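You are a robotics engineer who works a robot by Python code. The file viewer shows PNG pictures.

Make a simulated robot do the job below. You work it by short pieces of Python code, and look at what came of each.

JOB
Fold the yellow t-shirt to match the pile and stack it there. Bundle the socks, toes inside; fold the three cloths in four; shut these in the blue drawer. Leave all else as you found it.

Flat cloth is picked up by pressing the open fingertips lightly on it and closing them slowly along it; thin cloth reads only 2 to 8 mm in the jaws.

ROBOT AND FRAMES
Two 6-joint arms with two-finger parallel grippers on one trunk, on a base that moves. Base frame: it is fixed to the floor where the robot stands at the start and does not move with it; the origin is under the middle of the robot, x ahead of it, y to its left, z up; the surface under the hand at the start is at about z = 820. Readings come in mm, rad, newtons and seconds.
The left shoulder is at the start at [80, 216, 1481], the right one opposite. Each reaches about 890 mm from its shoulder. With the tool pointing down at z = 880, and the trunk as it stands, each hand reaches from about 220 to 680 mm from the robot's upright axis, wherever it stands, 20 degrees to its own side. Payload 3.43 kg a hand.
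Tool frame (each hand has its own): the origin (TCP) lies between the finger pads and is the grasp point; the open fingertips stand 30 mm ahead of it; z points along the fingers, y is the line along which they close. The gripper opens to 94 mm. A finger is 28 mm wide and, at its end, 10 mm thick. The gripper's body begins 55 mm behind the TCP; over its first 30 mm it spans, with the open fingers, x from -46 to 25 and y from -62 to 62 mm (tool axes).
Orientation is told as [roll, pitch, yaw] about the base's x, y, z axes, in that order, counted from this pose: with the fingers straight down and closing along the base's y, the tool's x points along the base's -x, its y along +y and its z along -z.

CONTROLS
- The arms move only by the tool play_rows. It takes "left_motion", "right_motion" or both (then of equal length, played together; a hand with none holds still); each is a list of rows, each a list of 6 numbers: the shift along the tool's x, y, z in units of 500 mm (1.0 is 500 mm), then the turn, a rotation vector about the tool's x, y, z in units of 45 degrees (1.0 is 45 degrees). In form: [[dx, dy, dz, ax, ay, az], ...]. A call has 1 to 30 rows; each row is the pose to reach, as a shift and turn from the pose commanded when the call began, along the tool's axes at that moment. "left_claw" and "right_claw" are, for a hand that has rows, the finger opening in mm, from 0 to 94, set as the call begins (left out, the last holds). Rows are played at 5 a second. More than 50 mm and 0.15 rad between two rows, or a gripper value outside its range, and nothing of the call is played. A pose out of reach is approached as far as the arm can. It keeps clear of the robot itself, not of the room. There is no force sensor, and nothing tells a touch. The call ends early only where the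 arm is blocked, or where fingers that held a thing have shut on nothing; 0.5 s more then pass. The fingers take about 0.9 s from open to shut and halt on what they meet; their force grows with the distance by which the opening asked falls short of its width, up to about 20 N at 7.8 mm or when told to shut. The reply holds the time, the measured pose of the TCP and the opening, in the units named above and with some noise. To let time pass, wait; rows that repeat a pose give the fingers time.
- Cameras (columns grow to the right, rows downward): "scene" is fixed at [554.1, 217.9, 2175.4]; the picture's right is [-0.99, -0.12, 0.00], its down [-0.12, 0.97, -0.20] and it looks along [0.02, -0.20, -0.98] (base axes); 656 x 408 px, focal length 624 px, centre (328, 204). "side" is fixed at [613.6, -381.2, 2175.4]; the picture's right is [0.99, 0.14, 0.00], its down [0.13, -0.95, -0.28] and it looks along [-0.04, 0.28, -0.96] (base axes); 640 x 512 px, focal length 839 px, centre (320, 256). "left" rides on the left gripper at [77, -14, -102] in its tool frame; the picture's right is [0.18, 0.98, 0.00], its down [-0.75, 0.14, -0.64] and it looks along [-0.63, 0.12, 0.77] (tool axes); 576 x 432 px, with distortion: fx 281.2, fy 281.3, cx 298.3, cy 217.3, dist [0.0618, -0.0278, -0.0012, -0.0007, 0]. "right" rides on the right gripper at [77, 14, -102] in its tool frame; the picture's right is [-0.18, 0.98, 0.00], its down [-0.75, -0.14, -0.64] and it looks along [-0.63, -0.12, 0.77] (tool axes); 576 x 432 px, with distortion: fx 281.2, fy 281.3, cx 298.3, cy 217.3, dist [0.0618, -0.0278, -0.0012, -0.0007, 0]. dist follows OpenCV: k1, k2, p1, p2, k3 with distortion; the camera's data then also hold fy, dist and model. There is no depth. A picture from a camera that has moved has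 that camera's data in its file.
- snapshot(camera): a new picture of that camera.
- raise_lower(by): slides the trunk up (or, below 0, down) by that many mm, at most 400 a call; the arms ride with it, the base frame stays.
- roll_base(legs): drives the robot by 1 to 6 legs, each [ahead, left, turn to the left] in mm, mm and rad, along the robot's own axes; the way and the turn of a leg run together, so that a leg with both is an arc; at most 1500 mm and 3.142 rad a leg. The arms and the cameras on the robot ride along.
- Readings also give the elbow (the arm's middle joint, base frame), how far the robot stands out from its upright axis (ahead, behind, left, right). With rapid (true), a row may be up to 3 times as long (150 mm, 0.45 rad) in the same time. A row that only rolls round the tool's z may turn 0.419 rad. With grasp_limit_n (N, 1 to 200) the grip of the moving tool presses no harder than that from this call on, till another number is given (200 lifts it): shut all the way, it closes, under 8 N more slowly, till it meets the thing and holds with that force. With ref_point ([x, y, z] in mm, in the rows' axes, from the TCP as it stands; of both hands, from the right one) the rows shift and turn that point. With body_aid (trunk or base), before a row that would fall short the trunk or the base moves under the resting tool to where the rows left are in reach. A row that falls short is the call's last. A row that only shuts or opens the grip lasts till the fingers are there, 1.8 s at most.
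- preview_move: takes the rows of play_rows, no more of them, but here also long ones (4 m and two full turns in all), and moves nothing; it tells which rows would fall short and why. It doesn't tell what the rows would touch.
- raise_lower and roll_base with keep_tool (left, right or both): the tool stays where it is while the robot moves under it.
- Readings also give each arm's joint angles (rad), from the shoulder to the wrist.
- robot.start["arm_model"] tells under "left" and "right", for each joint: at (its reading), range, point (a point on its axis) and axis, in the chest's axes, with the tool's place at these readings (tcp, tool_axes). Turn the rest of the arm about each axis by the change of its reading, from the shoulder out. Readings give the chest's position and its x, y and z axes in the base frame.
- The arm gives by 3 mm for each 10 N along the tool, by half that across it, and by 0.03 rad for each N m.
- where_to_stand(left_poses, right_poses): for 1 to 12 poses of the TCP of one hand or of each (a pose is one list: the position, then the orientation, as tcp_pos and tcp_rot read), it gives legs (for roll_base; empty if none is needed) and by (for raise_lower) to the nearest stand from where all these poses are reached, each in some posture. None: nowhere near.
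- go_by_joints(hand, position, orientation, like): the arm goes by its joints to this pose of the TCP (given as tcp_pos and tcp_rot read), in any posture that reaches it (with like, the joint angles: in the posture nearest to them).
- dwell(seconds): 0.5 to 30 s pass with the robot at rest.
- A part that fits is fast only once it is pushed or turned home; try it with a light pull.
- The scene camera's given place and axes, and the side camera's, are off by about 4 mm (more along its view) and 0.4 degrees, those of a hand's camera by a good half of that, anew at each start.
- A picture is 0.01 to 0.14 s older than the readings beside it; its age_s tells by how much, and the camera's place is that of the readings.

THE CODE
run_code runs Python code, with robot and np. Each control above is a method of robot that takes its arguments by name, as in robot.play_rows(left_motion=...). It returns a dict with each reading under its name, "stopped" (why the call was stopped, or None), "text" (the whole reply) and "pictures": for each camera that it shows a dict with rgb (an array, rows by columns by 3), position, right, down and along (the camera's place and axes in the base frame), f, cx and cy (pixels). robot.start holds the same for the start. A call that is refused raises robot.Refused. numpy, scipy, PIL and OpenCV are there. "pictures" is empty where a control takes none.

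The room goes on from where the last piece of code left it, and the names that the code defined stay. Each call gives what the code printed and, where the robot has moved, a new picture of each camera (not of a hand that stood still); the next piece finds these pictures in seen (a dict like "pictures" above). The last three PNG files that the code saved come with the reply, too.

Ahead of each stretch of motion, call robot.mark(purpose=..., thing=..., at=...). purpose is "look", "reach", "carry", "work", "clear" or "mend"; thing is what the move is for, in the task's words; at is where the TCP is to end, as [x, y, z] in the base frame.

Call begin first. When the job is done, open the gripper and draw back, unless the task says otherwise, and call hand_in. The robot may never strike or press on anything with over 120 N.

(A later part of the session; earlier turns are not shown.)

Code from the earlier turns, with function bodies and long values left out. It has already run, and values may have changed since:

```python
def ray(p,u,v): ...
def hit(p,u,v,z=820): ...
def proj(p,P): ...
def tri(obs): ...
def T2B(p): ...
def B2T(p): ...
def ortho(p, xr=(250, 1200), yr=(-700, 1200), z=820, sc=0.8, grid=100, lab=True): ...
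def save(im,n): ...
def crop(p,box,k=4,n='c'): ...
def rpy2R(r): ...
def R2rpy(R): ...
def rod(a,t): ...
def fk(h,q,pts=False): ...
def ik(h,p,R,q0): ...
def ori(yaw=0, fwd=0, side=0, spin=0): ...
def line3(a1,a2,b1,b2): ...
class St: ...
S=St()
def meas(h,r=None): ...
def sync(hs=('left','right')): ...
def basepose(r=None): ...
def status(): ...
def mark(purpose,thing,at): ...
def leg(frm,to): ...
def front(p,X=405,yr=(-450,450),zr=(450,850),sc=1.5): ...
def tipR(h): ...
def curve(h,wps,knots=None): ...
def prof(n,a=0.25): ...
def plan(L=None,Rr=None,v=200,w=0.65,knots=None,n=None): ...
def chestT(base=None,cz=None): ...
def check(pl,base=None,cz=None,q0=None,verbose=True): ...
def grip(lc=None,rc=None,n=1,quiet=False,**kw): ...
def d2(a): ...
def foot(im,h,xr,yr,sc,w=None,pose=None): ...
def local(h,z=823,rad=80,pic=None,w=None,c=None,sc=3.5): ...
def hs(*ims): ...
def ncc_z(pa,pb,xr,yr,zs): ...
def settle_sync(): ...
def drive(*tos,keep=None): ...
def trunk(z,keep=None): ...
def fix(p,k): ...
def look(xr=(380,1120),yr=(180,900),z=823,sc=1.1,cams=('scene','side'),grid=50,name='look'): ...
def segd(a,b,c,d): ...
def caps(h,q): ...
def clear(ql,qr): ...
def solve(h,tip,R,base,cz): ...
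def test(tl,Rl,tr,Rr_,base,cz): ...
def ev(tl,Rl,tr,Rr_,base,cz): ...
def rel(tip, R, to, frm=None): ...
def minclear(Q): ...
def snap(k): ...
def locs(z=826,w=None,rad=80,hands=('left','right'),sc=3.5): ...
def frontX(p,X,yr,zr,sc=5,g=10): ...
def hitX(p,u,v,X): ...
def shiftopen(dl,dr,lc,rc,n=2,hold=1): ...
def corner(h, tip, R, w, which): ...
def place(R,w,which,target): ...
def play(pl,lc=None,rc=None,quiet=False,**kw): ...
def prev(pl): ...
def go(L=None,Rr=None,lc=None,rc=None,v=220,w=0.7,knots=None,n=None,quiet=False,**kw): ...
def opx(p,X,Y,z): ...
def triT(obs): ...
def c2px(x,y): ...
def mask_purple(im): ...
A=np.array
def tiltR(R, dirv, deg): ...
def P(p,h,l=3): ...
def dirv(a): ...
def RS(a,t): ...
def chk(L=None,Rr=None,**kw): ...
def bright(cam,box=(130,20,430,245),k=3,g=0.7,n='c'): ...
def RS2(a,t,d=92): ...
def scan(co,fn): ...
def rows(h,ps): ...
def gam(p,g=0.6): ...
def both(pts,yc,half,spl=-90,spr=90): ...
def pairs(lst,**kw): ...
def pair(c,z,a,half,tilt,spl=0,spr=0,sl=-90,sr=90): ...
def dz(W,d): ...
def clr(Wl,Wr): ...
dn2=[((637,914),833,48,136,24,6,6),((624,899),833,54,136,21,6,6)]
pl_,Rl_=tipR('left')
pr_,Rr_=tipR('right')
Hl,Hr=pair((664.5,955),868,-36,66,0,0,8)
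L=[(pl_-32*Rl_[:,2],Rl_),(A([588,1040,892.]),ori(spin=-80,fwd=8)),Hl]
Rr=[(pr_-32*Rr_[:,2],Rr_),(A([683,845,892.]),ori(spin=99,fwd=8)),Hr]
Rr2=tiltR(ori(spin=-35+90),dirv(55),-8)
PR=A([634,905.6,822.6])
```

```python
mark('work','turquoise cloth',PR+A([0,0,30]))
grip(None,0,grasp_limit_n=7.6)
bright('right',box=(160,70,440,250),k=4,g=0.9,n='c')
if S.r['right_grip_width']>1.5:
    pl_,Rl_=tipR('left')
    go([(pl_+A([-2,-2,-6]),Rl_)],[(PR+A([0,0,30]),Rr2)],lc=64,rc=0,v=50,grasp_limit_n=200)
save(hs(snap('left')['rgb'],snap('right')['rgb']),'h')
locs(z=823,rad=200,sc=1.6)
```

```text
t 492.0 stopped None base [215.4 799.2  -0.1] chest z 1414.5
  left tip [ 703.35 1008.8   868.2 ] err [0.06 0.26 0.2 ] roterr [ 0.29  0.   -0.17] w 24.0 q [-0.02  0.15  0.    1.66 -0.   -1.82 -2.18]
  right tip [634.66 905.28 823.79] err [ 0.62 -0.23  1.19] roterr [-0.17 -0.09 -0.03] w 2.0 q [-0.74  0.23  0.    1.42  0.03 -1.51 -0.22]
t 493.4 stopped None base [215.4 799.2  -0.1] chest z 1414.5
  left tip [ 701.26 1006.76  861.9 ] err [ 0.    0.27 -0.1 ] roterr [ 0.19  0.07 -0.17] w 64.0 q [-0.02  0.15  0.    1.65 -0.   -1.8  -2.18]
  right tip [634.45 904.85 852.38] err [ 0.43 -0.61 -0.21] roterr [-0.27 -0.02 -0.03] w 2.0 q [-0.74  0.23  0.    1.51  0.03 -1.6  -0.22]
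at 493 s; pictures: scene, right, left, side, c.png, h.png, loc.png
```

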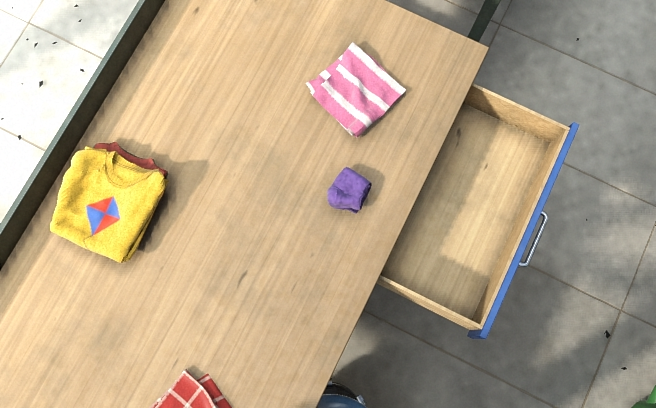

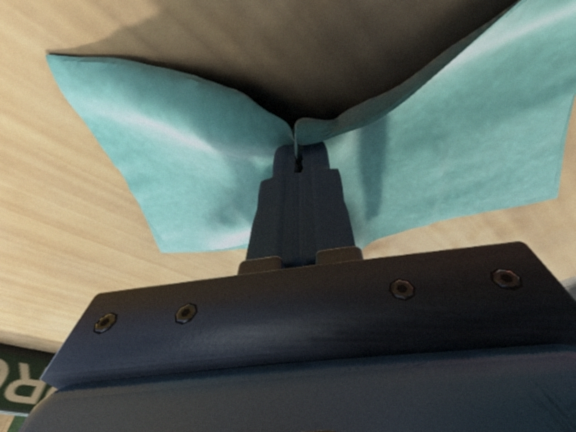

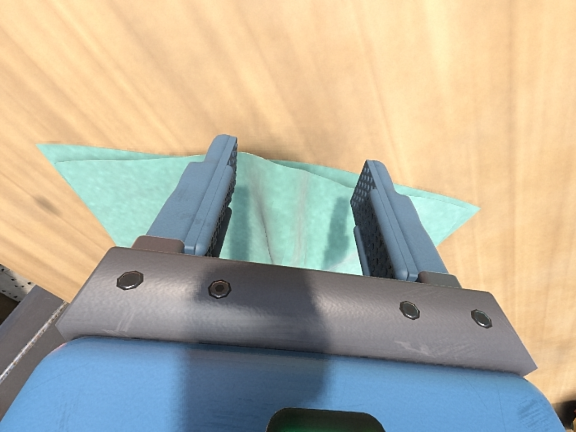

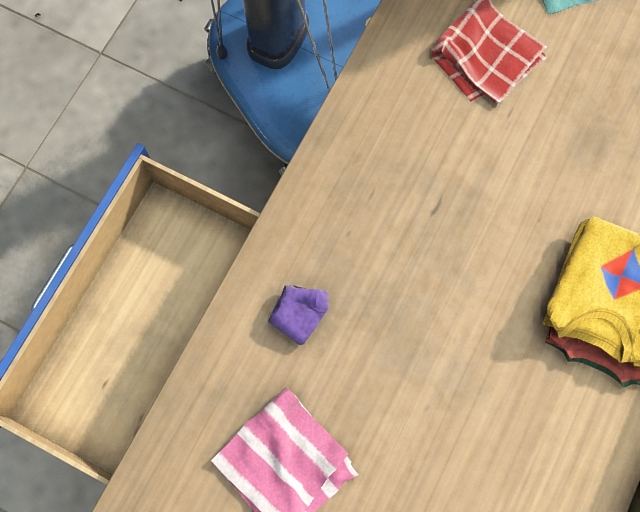

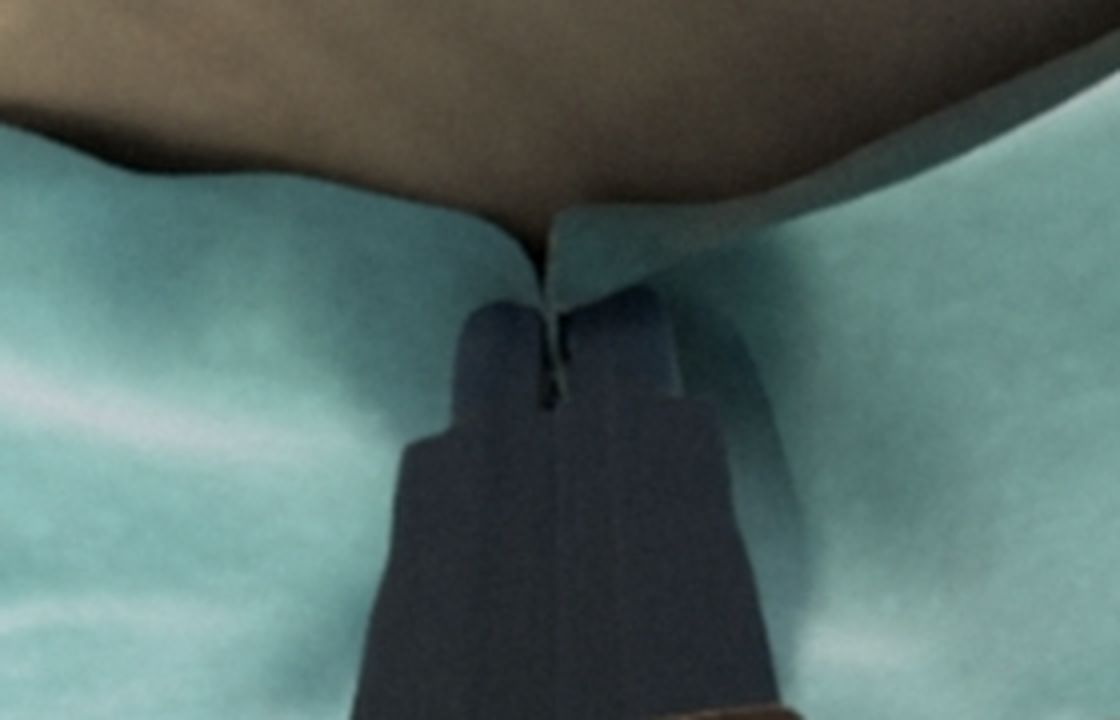

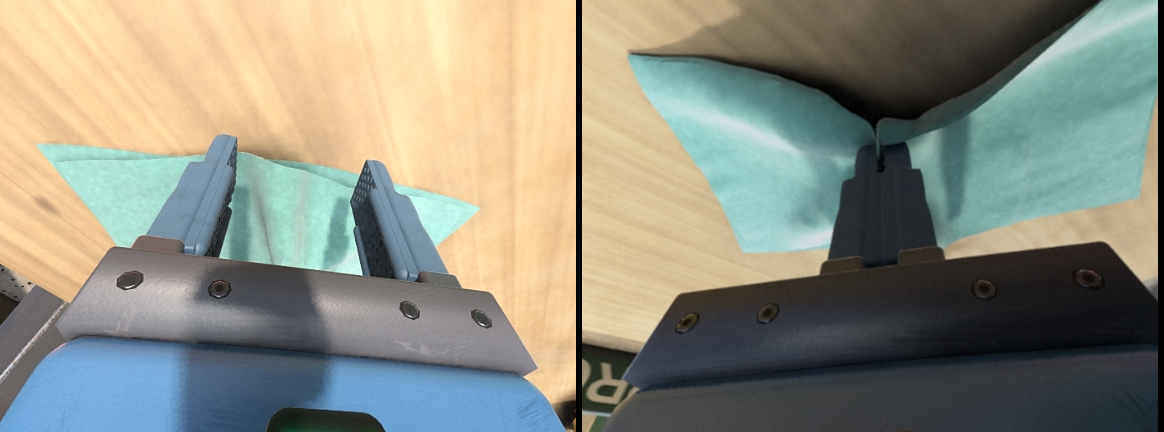

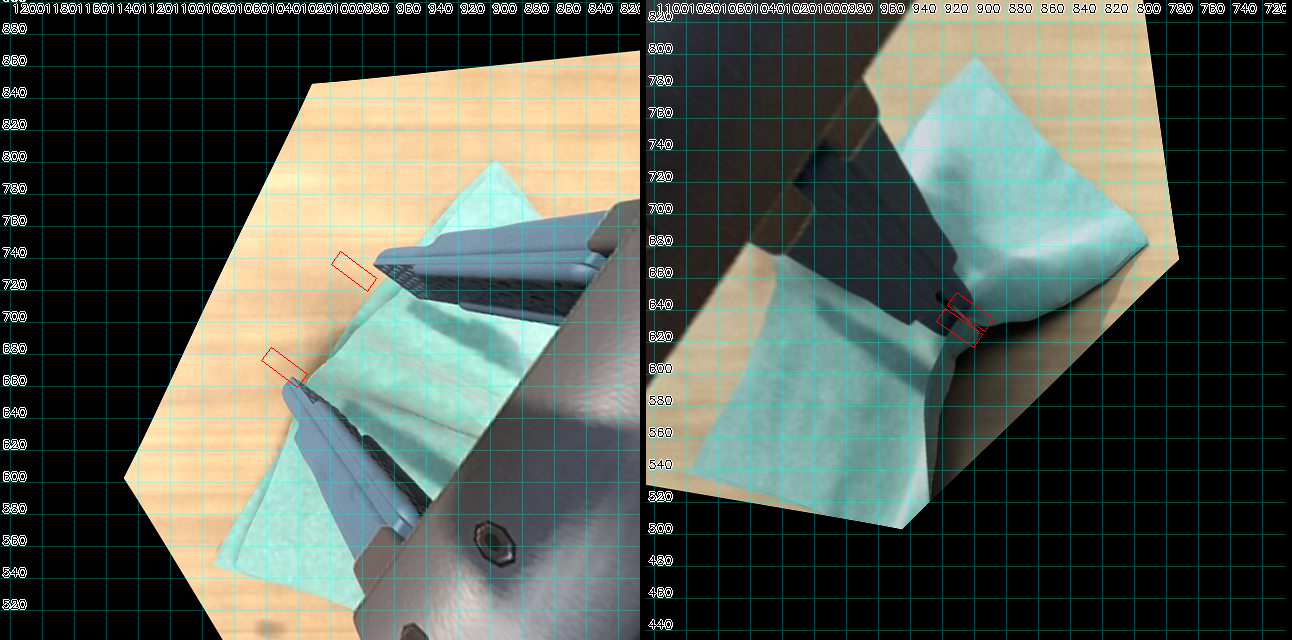

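```python
bright('left',box=(140,110,460,280),k=4,g=2.0,n='c')
bright('right',box=(180,60,420,260),k=4,g=0.7,n='c2')
```

```text
at 493 s; pictures: c.png, c2.png
```

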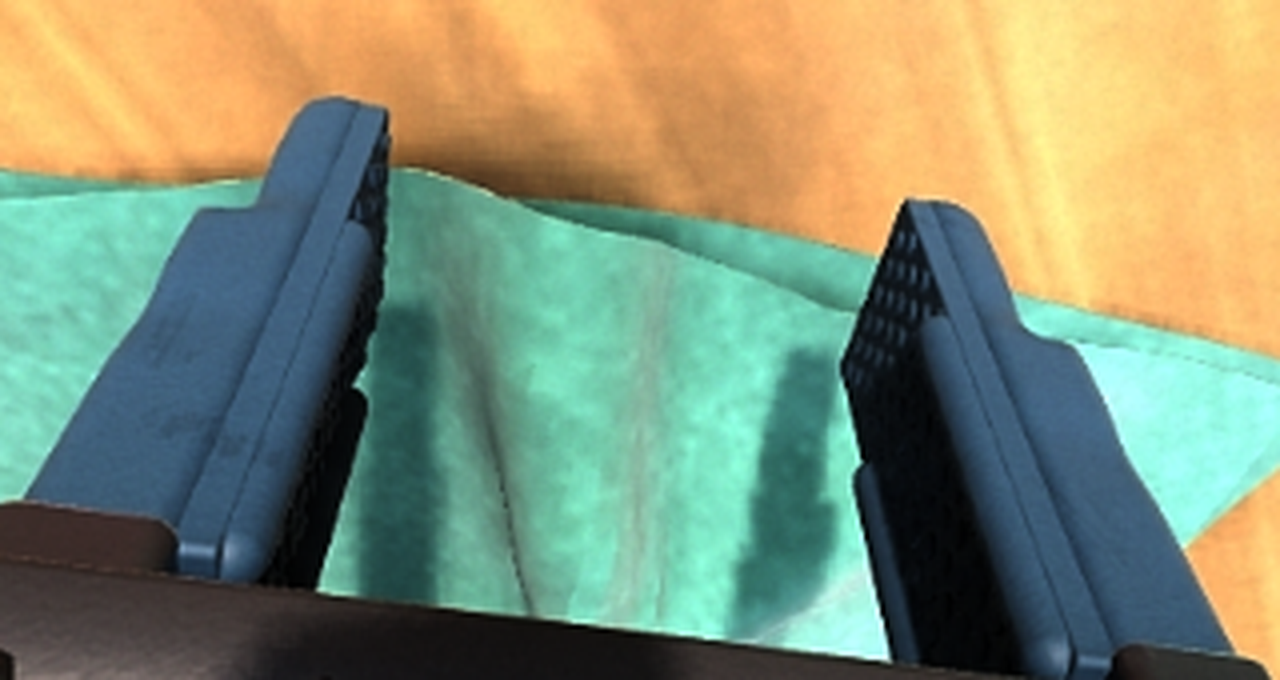

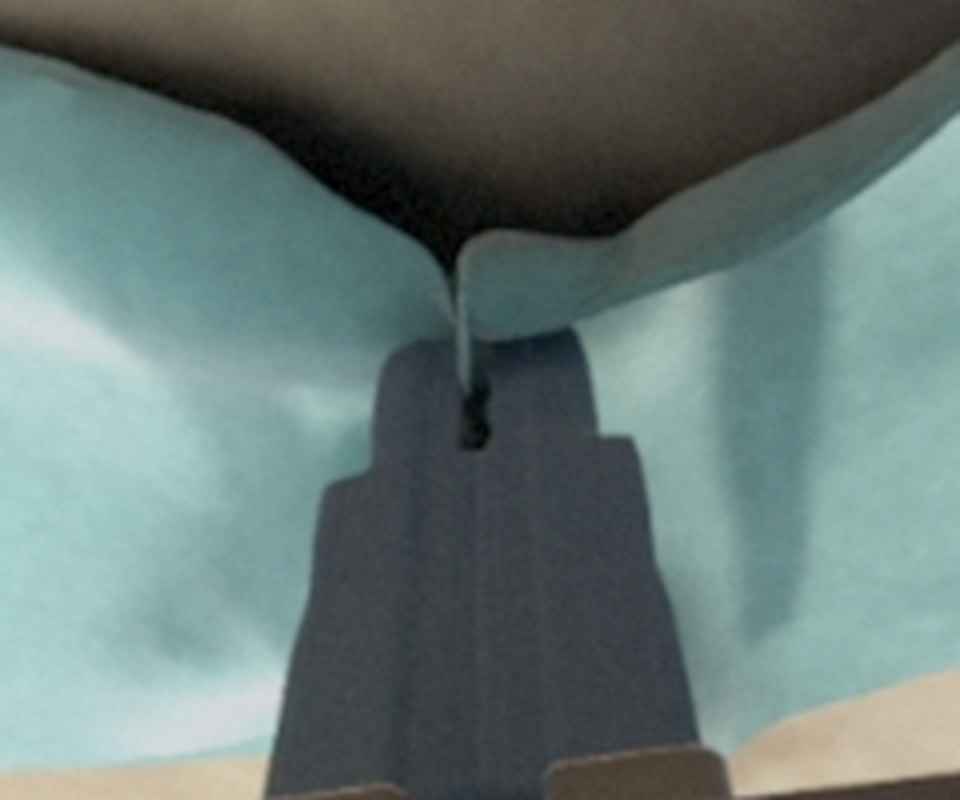

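```python
Rr3=tiltR(ori(spin=-35+90),dirv(55),-23)
PR3=PR+A([0,0,38])
Rl2=ori(spin=-35-90)
PL=A([701.3,1006.8,0])+dirv(-35)*-11+dirv(55)*-28+A([0,0,820.3])
print(PL,clr((PL,Rl2),(PR3,Rr3)))
mark('work','turquoise cloth',PR3)
go(None,[(PR3,Rr3)],v=50,w=0.35)
bright('left',box=(140,110,460,280),k=4,g=2.0,n='c')
locs(z=823,rad=200,sc=1.6)
```

```text
[676.23 990.17 820.3 ] (array([-0.06,  0.07,  0.  ,  1.62,  0.  , -1.69, -2.12]), array([-0.71,  0.06,  0.  ,  1.69,  0.1 , -1.37, -0.25]), np.float64(0.0), (0, (np.float64(41.432551216440544), 'hand', 'body')))
t 494.9 stopped None base [215.4 799.2  -0.1] chest z 1414.5
  left tip [ 701.29 1006.67  862.1 ] err [0.04 0.17 0.1 ] roterr [ 0.19  0.07 -0.17] w 64.0 q [-0.02  0.15  0.    1.65 -0.   -1.8  -2.18]
  right tip [634.29 904.67 860.48] err [ 0.24 -0.89 -0.12] roterr [-0.08 -0.07 -0.05] w 2.0 q [-0.71  0.06  0.    1.69  0.1  -1.36 -0.26]
at 495 s; pictures: scene, right, side, c.png, loc.png
```

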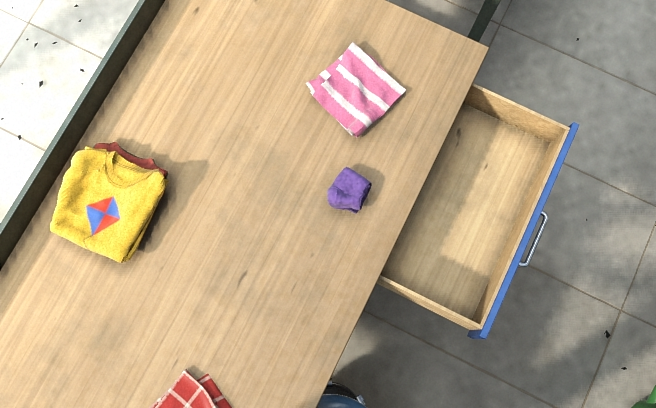

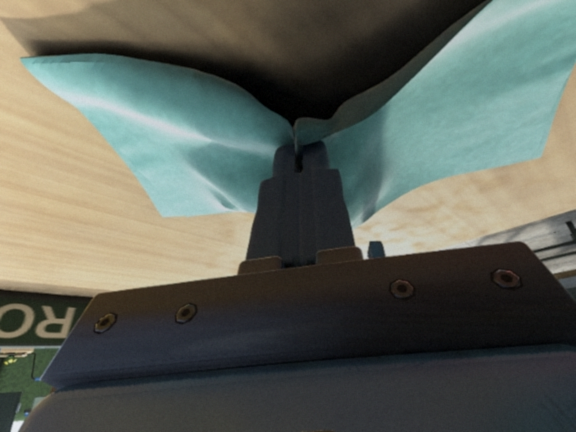

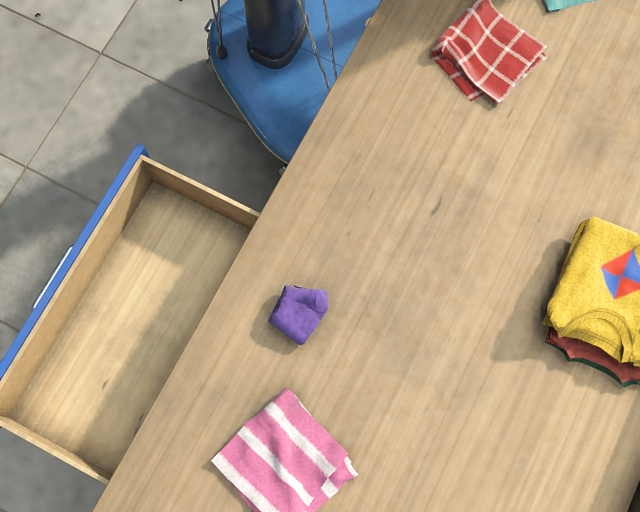

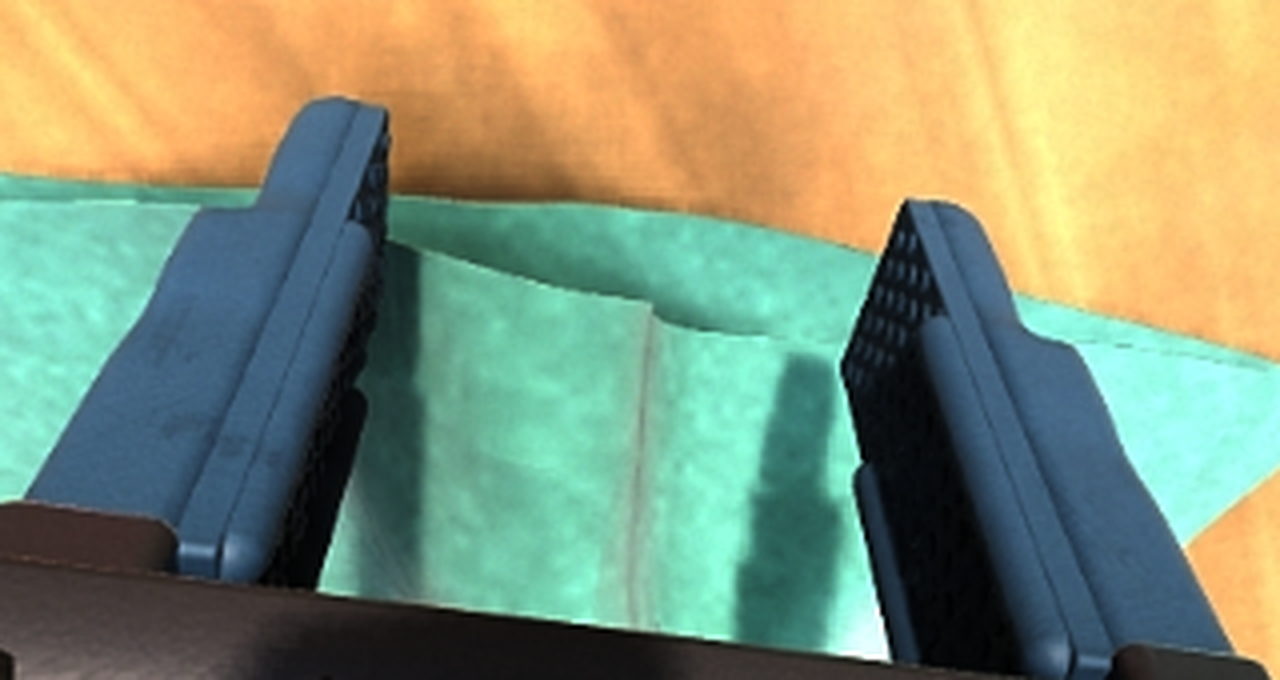

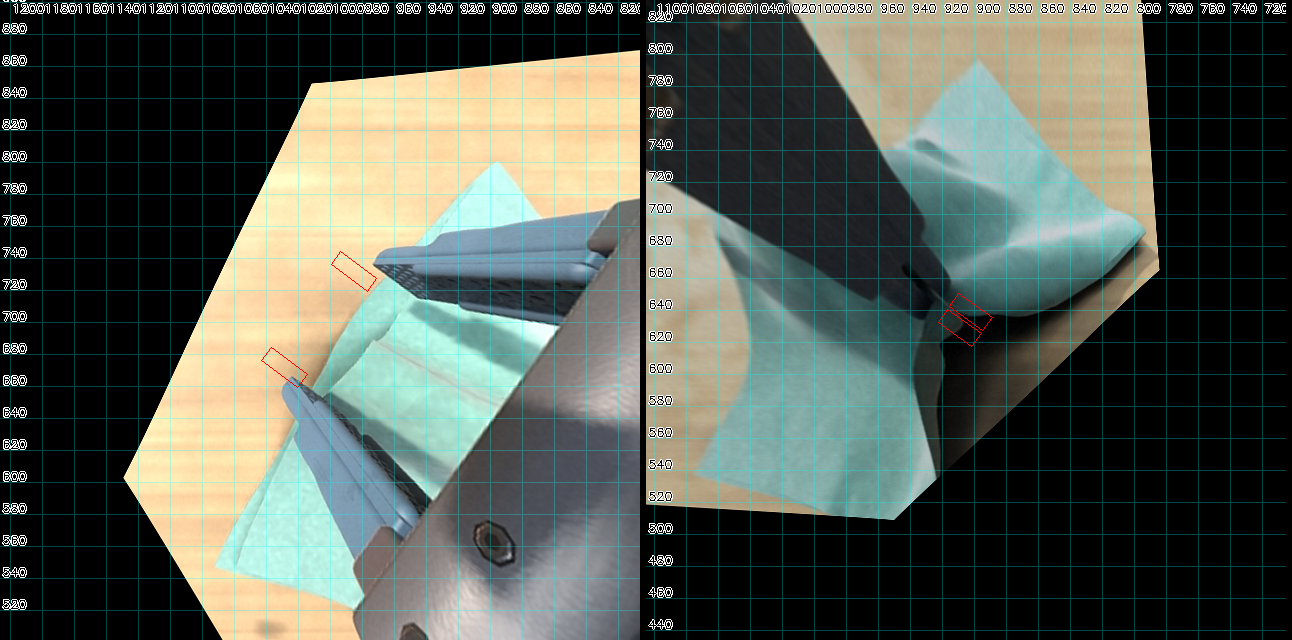

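```python
PL=A([701.3,1006.8,0])+dirv(-35)*-11+dirv(55)*-33+A([0,0,820.3])
L=[(PL+A([3,4,26]),Rl2),(PL,Rl2)]
assert chk(L,None,v=60)
mark('reach','turquoise cloth',PL)
go(L,None,lc=72,v=60)
bright('left',box=(140,70,460,280),k=4,g=2.0,n='c')
save(hs(snap('left')['rgb'],snap('right')['rgb']),'h')
```

```text
left n 7 maxerr 0.0 bad [] 
   qmin [-0.07  0.06  0.    1.62  0.   -1.8  -2.17] qmax [-0.03  0.13  0.    1.7   0.   -1.69 -2.11] maxstep 0.03
right n 7 maxerr 0.0 bad [] 
   qmin [-0.71  0.06  0.    1.69  0.1  -1.37 -0.25] qmax [-0.71  0.06  0.    1.69  0.1  -1.37 -0.25] maxstep 0.00
True (6, (np.float64(36.43481939173829), 'hand', 'body'))
t 496.9 stopped None base [215.4 799.2  -0.1] chest z 1414.7
  left tip [673.53 986.13 822.4 ] err [0.07 0.02 2.1 ] roterr [ 0.07 -0.19 -0.2 ] w 72.0 q [-0.08  0.07  0.    1.62 -0.   -1.69 -2.11]
  right tip [634.01 904.94 861.28] err [-0.08 -0.58  0.68] roterr [-0.14 -0.16 -0.09] w 2.0 q [-0.71  0.06  0.    1.69  0.1  -1.37 -0.26]
at 497 s; pictures: scene, left, side, c.png, h.png
```

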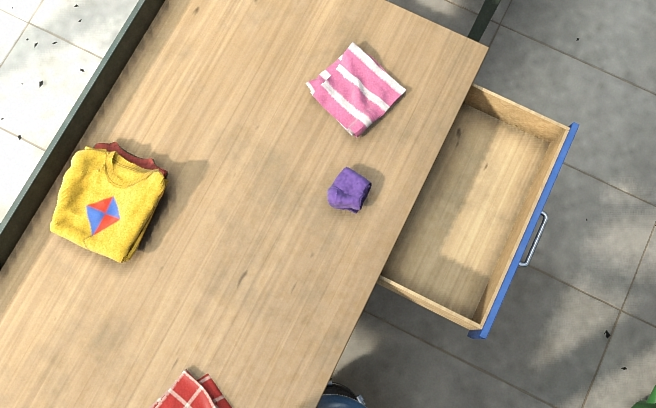

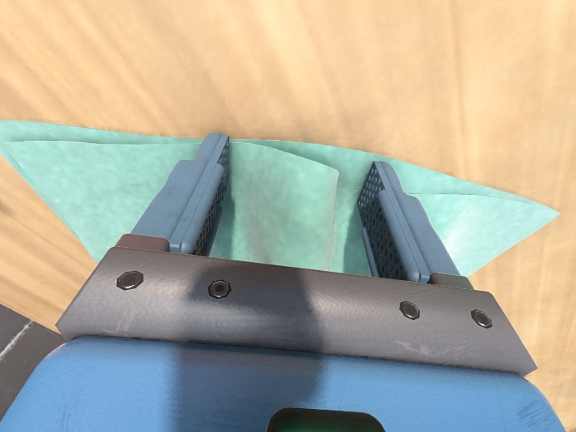

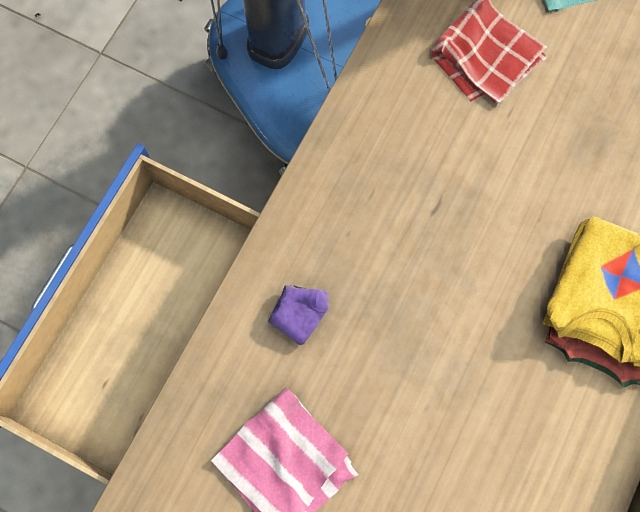

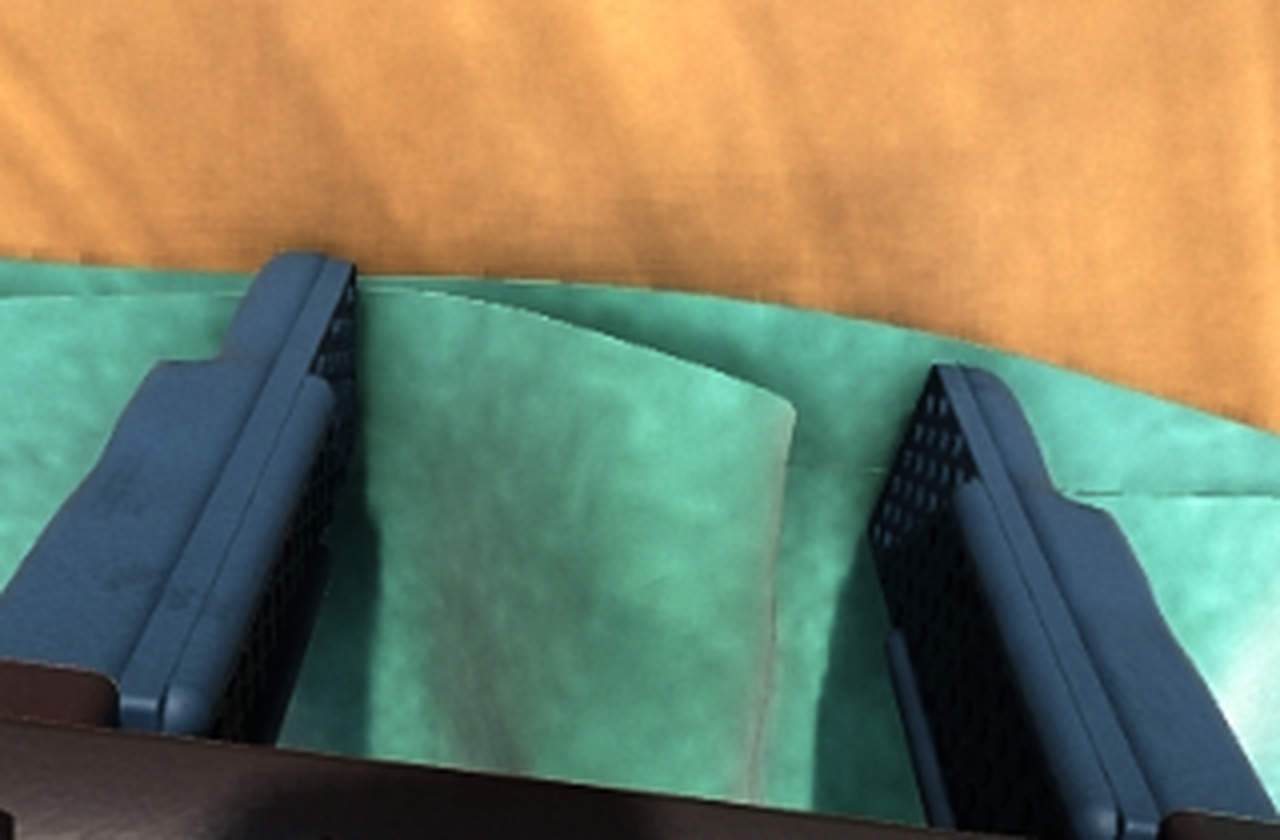

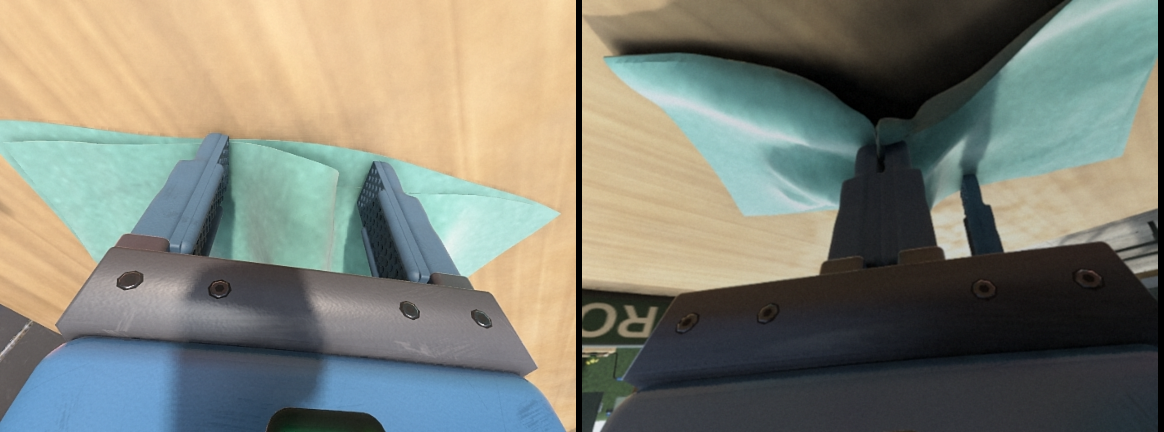

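```python
mark('work','turquoise cloth',PL)
grip(0,None,grasp_limit_n=7.6)
bright('left',box=(230,100,400,200),k=6,g=1.5)
save(hs(snap('left')['rgb'],snap('right')['rgb']),'h')
locs(z=823,rad=200,sc=1.6)
```

```text
t 502.1 stopped None base [215.4 799.2  -0.1] chest z 1414.6
  left tip [673.63 986.34 822.4 ] err [0.06 0.33 2.1 ] roterr [-0.14 -0.39  0.09] w 6.4 q [-0.07  0.07  0.    1.63  0.   -1.69 -2.1 ]
  right tip [634.22 904.85 861.28] err [ 0.18 -0.7   0.68] roterr [-0.08 -0.07 -0.05] w 2.0 q [-0.71  0.06  0.    1.69  0.1  -1.37 -0.26]
at 502 s; pictures: scene, left, side, c.png, h.png, loc.png
```

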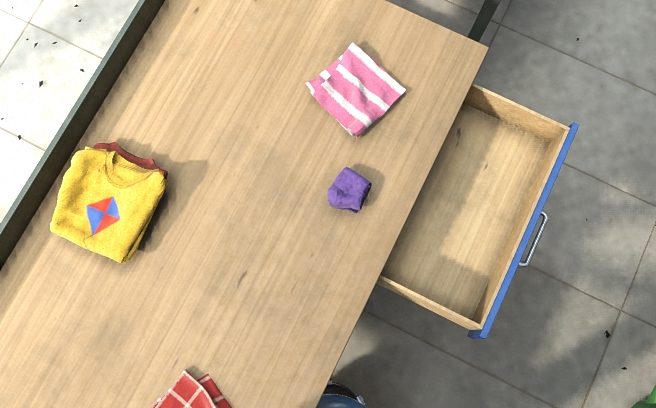

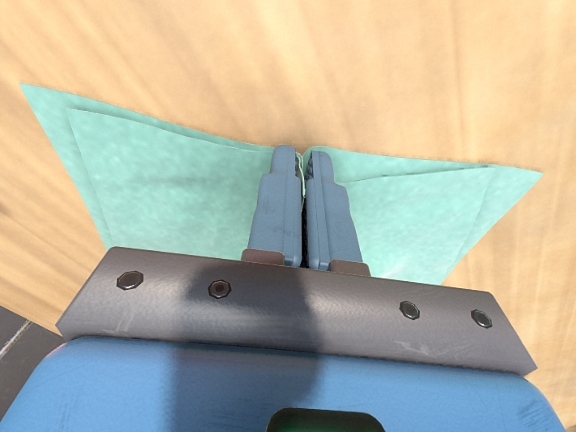

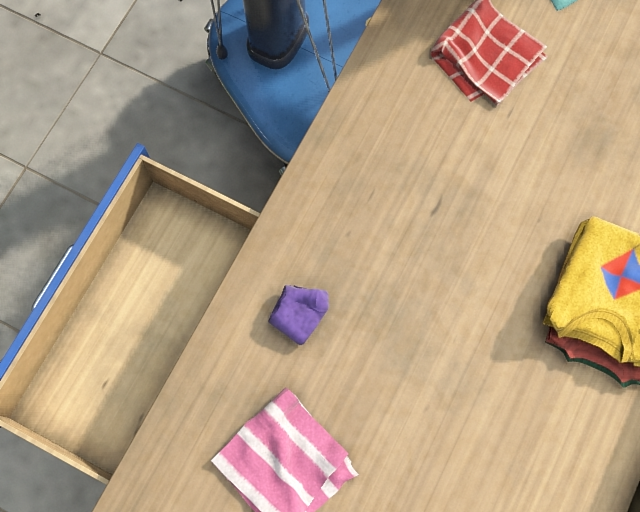

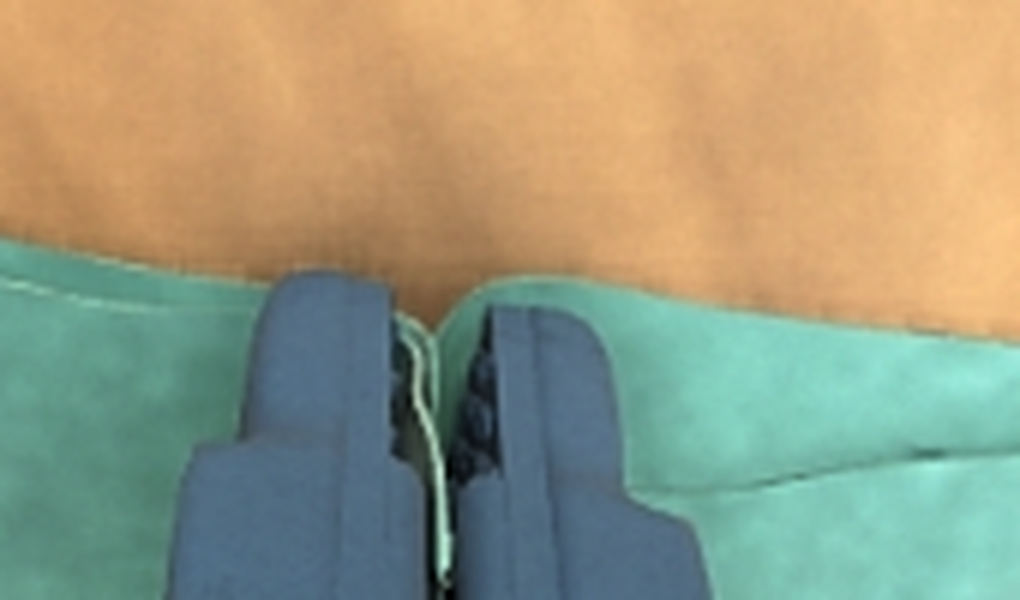

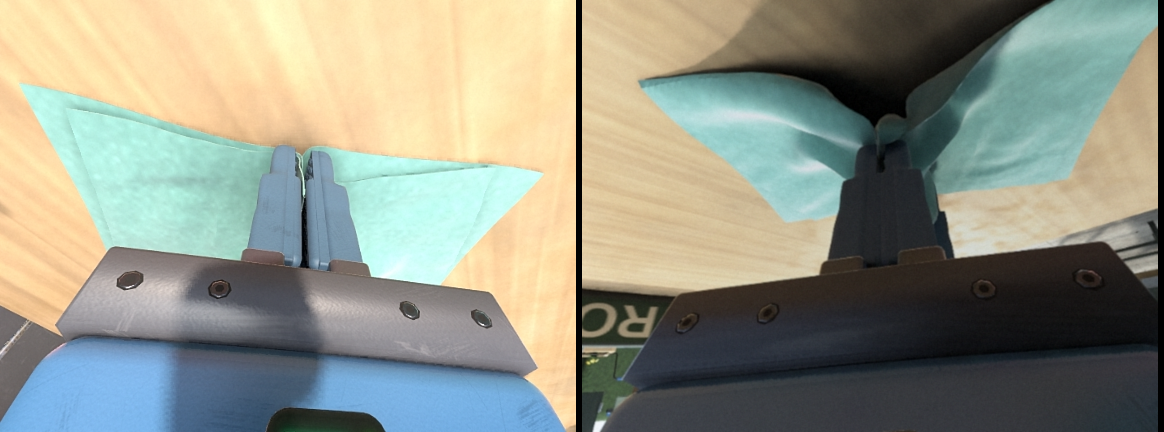

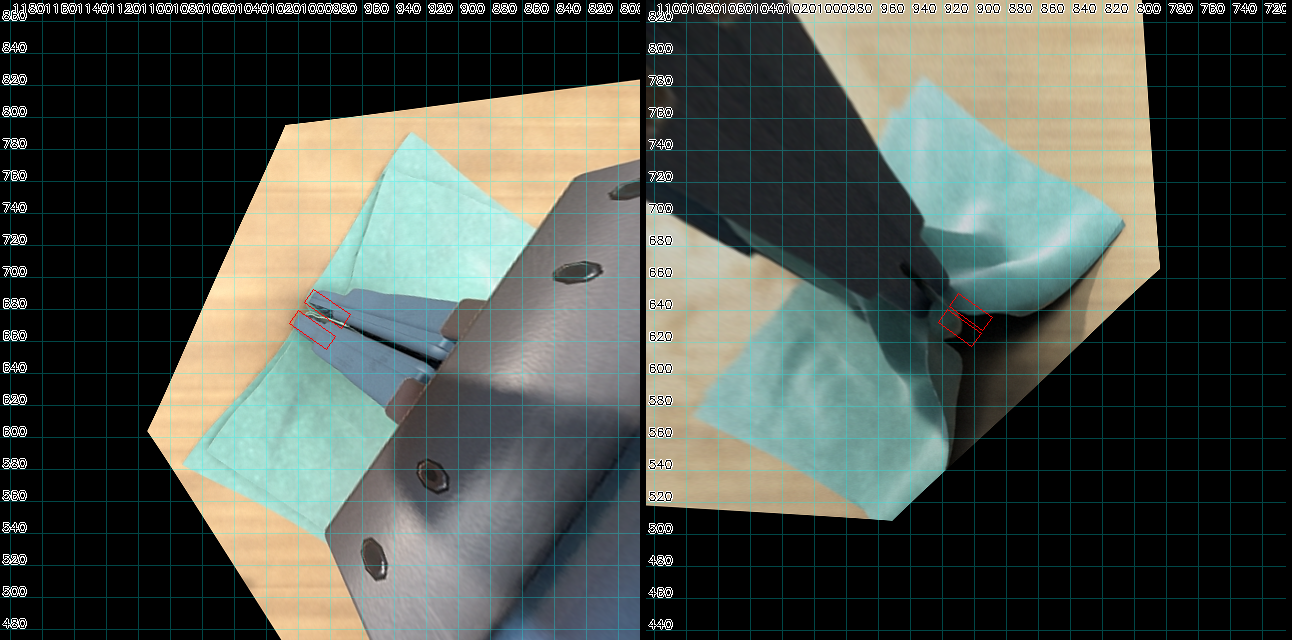

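```python
c=(654,945.5)
up=[(c,880,-30,50,1,0,20),((662,948),940,-26,56,8,1,15),((710,960),990,-14,58,15,3,13),((790,982),996,5,58,21,6,12)]
L,Rr=pairs(up); L=[(t+A([0,0,d]),R) for (t,R),d in zip(L,(-20,-15,-15,-15))]
assert chk(L,Rr,v=130)
mark('work','turquoise cloth',Rr[-1][0])
go(L,Rr,lc=0,rc=0,v=130,grasp_limit_n=200)
save(hs(snap('left')['rgb'],snap('right')['rgb']),'h')
```

```text
left n 14 maxerr 0.0 bad [] 
   qmin [-0.07  0.06  0.    1.64  0.   -1.93 -2.09] qmax [ 0.11  0.22  0.    2.01  0.14 -1.7  -1.57] maxstep 0.08
right n 14 maxerr 0.0 bad [] 
   qmin [-0.76  0.07  0.    1.5  -0.07 -1.78 -1.1 ] qmax [-0.59  0.5   0.    1.87  0.1  -1.4  -0.27] maxstep 0.09
True (0, (np.float64(38.145321799090524), 'hand', 'body'))
t 505.5 stopped None base [215.4 799.2  -0.1] chest z 1414.5
  left tip [ 785.78 1038.06  981.12] err [ 0.9  -1.69  0.15] roterr [-0.08  0.13  0.05] w 6.4 q [ 0.1   0.22  0.    1.88  0.11 -1.74 -1.56]
  right tip [795.64 926.89 998.02] err [0.73 2.42 2.  ] roterr [0.36 0.17 0.47] w 2.0 q [-0.59  0.5   0.    1.49  0.02 -1.58 -1.11]
at 506 s; pictures: scene, right, left, side, h.png
```

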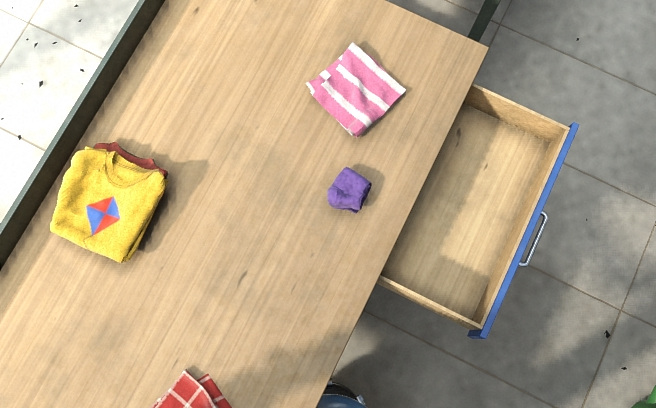

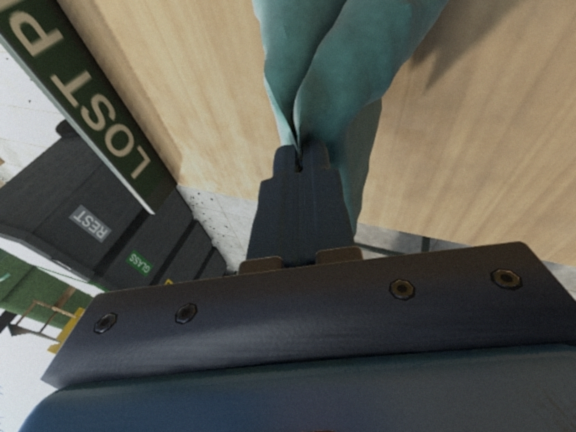

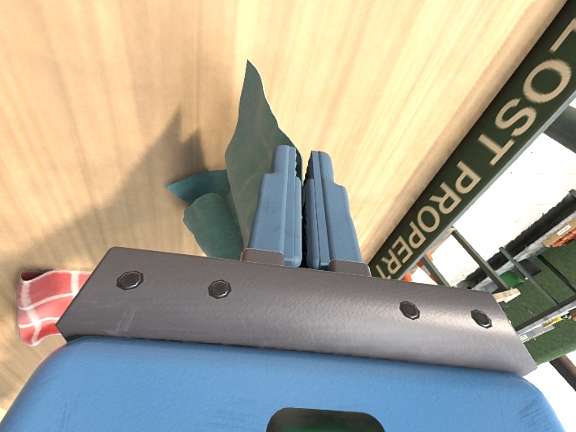

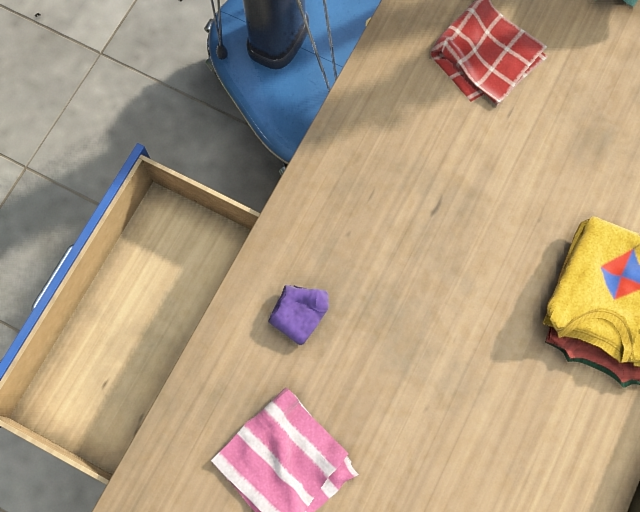

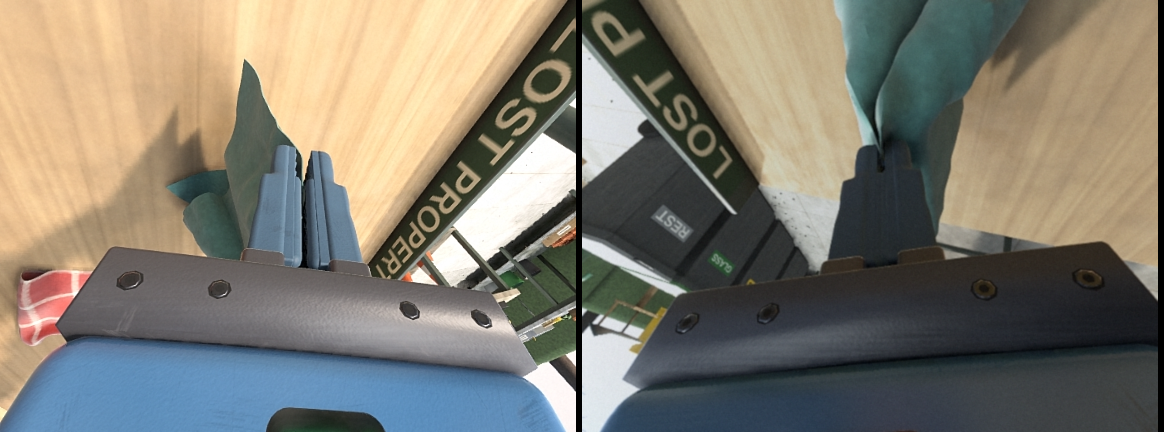

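```python
import linecache
ks=sorted([k for k in linecache.cache if str(k).startswith('code')],key=lambda s:int(s[4:]) if s[4:].isdigit() else 0)
print(len(ks),ks[:3],ks[-3:])
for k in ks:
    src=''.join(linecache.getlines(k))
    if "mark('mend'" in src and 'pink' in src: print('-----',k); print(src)
```

```text
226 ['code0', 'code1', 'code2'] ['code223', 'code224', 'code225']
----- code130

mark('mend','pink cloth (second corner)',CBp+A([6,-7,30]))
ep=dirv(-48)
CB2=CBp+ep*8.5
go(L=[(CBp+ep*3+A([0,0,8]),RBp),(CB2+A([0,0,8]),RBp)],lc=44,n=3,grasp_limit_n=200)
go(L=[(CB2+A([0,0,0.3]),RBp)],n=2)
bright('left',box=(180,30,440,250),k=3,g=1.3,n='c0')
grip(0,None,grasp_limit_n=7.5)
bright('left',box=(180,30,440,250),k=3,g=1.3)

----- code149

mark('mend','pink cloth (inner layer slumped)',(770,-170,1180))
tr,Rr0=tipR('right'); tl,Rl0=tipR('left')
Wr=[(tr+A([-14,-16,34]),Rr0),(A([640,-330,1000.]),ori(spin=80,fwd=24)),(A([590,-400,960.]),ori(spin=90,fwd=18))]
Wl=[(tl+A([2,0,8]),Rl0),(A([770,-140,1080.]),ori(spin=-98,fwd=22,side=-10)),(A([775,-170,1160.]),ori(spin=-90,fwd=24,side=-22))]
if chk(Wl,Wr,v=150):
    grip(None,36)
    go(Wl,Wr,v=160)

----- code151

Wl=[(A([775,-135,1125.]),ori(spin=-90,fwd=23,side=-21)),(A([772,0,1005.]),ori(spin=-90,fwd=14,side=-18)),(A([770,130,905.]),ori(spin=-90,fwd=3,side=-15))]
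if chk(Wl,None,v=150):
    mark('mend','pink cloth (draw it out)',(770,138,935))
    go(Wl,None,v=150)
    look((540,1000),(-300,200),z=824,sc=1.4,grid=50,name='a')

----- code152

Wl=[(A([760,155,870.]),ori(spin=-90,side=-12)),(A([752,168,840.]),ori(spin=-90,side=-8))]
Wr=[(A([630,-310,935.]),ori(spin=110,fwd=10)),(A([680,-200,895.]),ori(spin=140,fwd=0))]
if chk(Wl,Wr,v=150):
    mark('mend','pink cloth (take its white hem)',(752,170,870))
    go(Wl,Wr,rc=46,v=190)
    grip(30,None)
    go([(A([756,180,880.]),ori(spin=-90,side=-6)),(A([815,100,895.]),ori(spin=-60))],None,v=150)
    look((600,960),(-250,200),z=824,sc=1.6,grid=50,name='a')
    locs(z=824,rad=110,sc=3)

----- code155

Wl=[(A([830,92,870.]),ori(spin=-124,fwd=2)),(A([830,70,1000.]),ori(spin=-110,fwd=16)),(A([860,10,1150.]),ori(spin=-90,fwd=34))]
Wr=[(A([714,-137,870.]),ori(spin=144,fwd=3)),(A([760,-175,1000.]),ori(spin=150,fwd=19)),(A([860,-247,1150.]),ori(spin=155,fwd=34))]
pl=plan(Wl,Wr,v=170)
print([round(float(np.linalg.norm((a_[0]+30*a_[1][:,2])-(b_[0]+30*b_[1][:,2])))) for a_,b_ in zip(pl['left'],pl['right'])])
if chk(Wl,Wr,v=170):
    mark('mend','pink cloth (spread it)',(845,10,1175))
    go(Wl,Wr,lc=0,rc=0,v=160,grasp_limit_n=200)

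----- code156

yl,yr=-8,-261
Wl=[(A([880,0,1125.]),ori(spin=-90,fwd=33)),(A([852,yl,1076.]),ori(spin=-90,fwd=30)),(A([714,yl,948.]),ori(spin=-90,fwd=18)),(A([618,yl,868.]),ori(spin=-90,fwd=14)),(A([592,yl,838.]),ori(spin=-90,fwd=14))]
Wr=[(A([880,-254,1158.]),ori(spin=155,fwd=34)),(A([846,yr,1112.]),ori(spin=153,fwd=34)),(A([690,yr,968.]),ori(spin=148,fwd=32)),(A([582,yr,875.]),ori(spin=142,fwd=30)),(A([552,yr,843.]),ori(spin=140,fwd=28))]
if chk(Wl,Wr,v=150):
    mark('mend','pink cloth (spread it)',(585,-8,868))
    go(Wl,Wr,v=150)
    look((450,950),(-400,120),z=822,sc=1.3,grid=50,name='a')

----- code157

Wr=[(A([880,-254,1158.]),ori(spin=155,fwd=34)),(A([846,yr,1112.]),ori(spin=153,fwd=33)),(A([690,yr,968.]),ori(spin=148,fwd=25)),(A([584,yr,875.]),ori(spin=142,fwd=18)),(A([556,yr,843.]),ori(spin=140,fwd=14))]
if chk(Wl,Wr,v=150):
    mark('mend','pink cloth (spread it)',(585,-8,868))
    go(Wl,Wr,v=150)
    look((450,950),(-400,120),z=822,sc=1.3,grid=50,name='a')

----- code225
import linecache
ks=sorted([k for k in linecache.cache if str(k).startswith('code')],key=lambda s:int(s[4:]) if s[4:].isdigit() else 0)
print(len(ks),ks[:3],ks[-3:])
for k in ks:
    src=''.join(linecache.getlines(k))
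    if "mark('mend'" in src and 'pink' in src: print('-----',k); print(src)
at 506 s; pictures: none, as the robot has not moved
```

```python
bright('left',box=(130,40,380,280),k=4,g=0.75,n='c')
bright('right',box=(220,0,470,250),k=4,g=0.75,n='c2')
crop(snap('side'),(560,0,640,60),10,'c3')
```

```text
at 506 s; pictures: c.png, c2.png, c3.png
```

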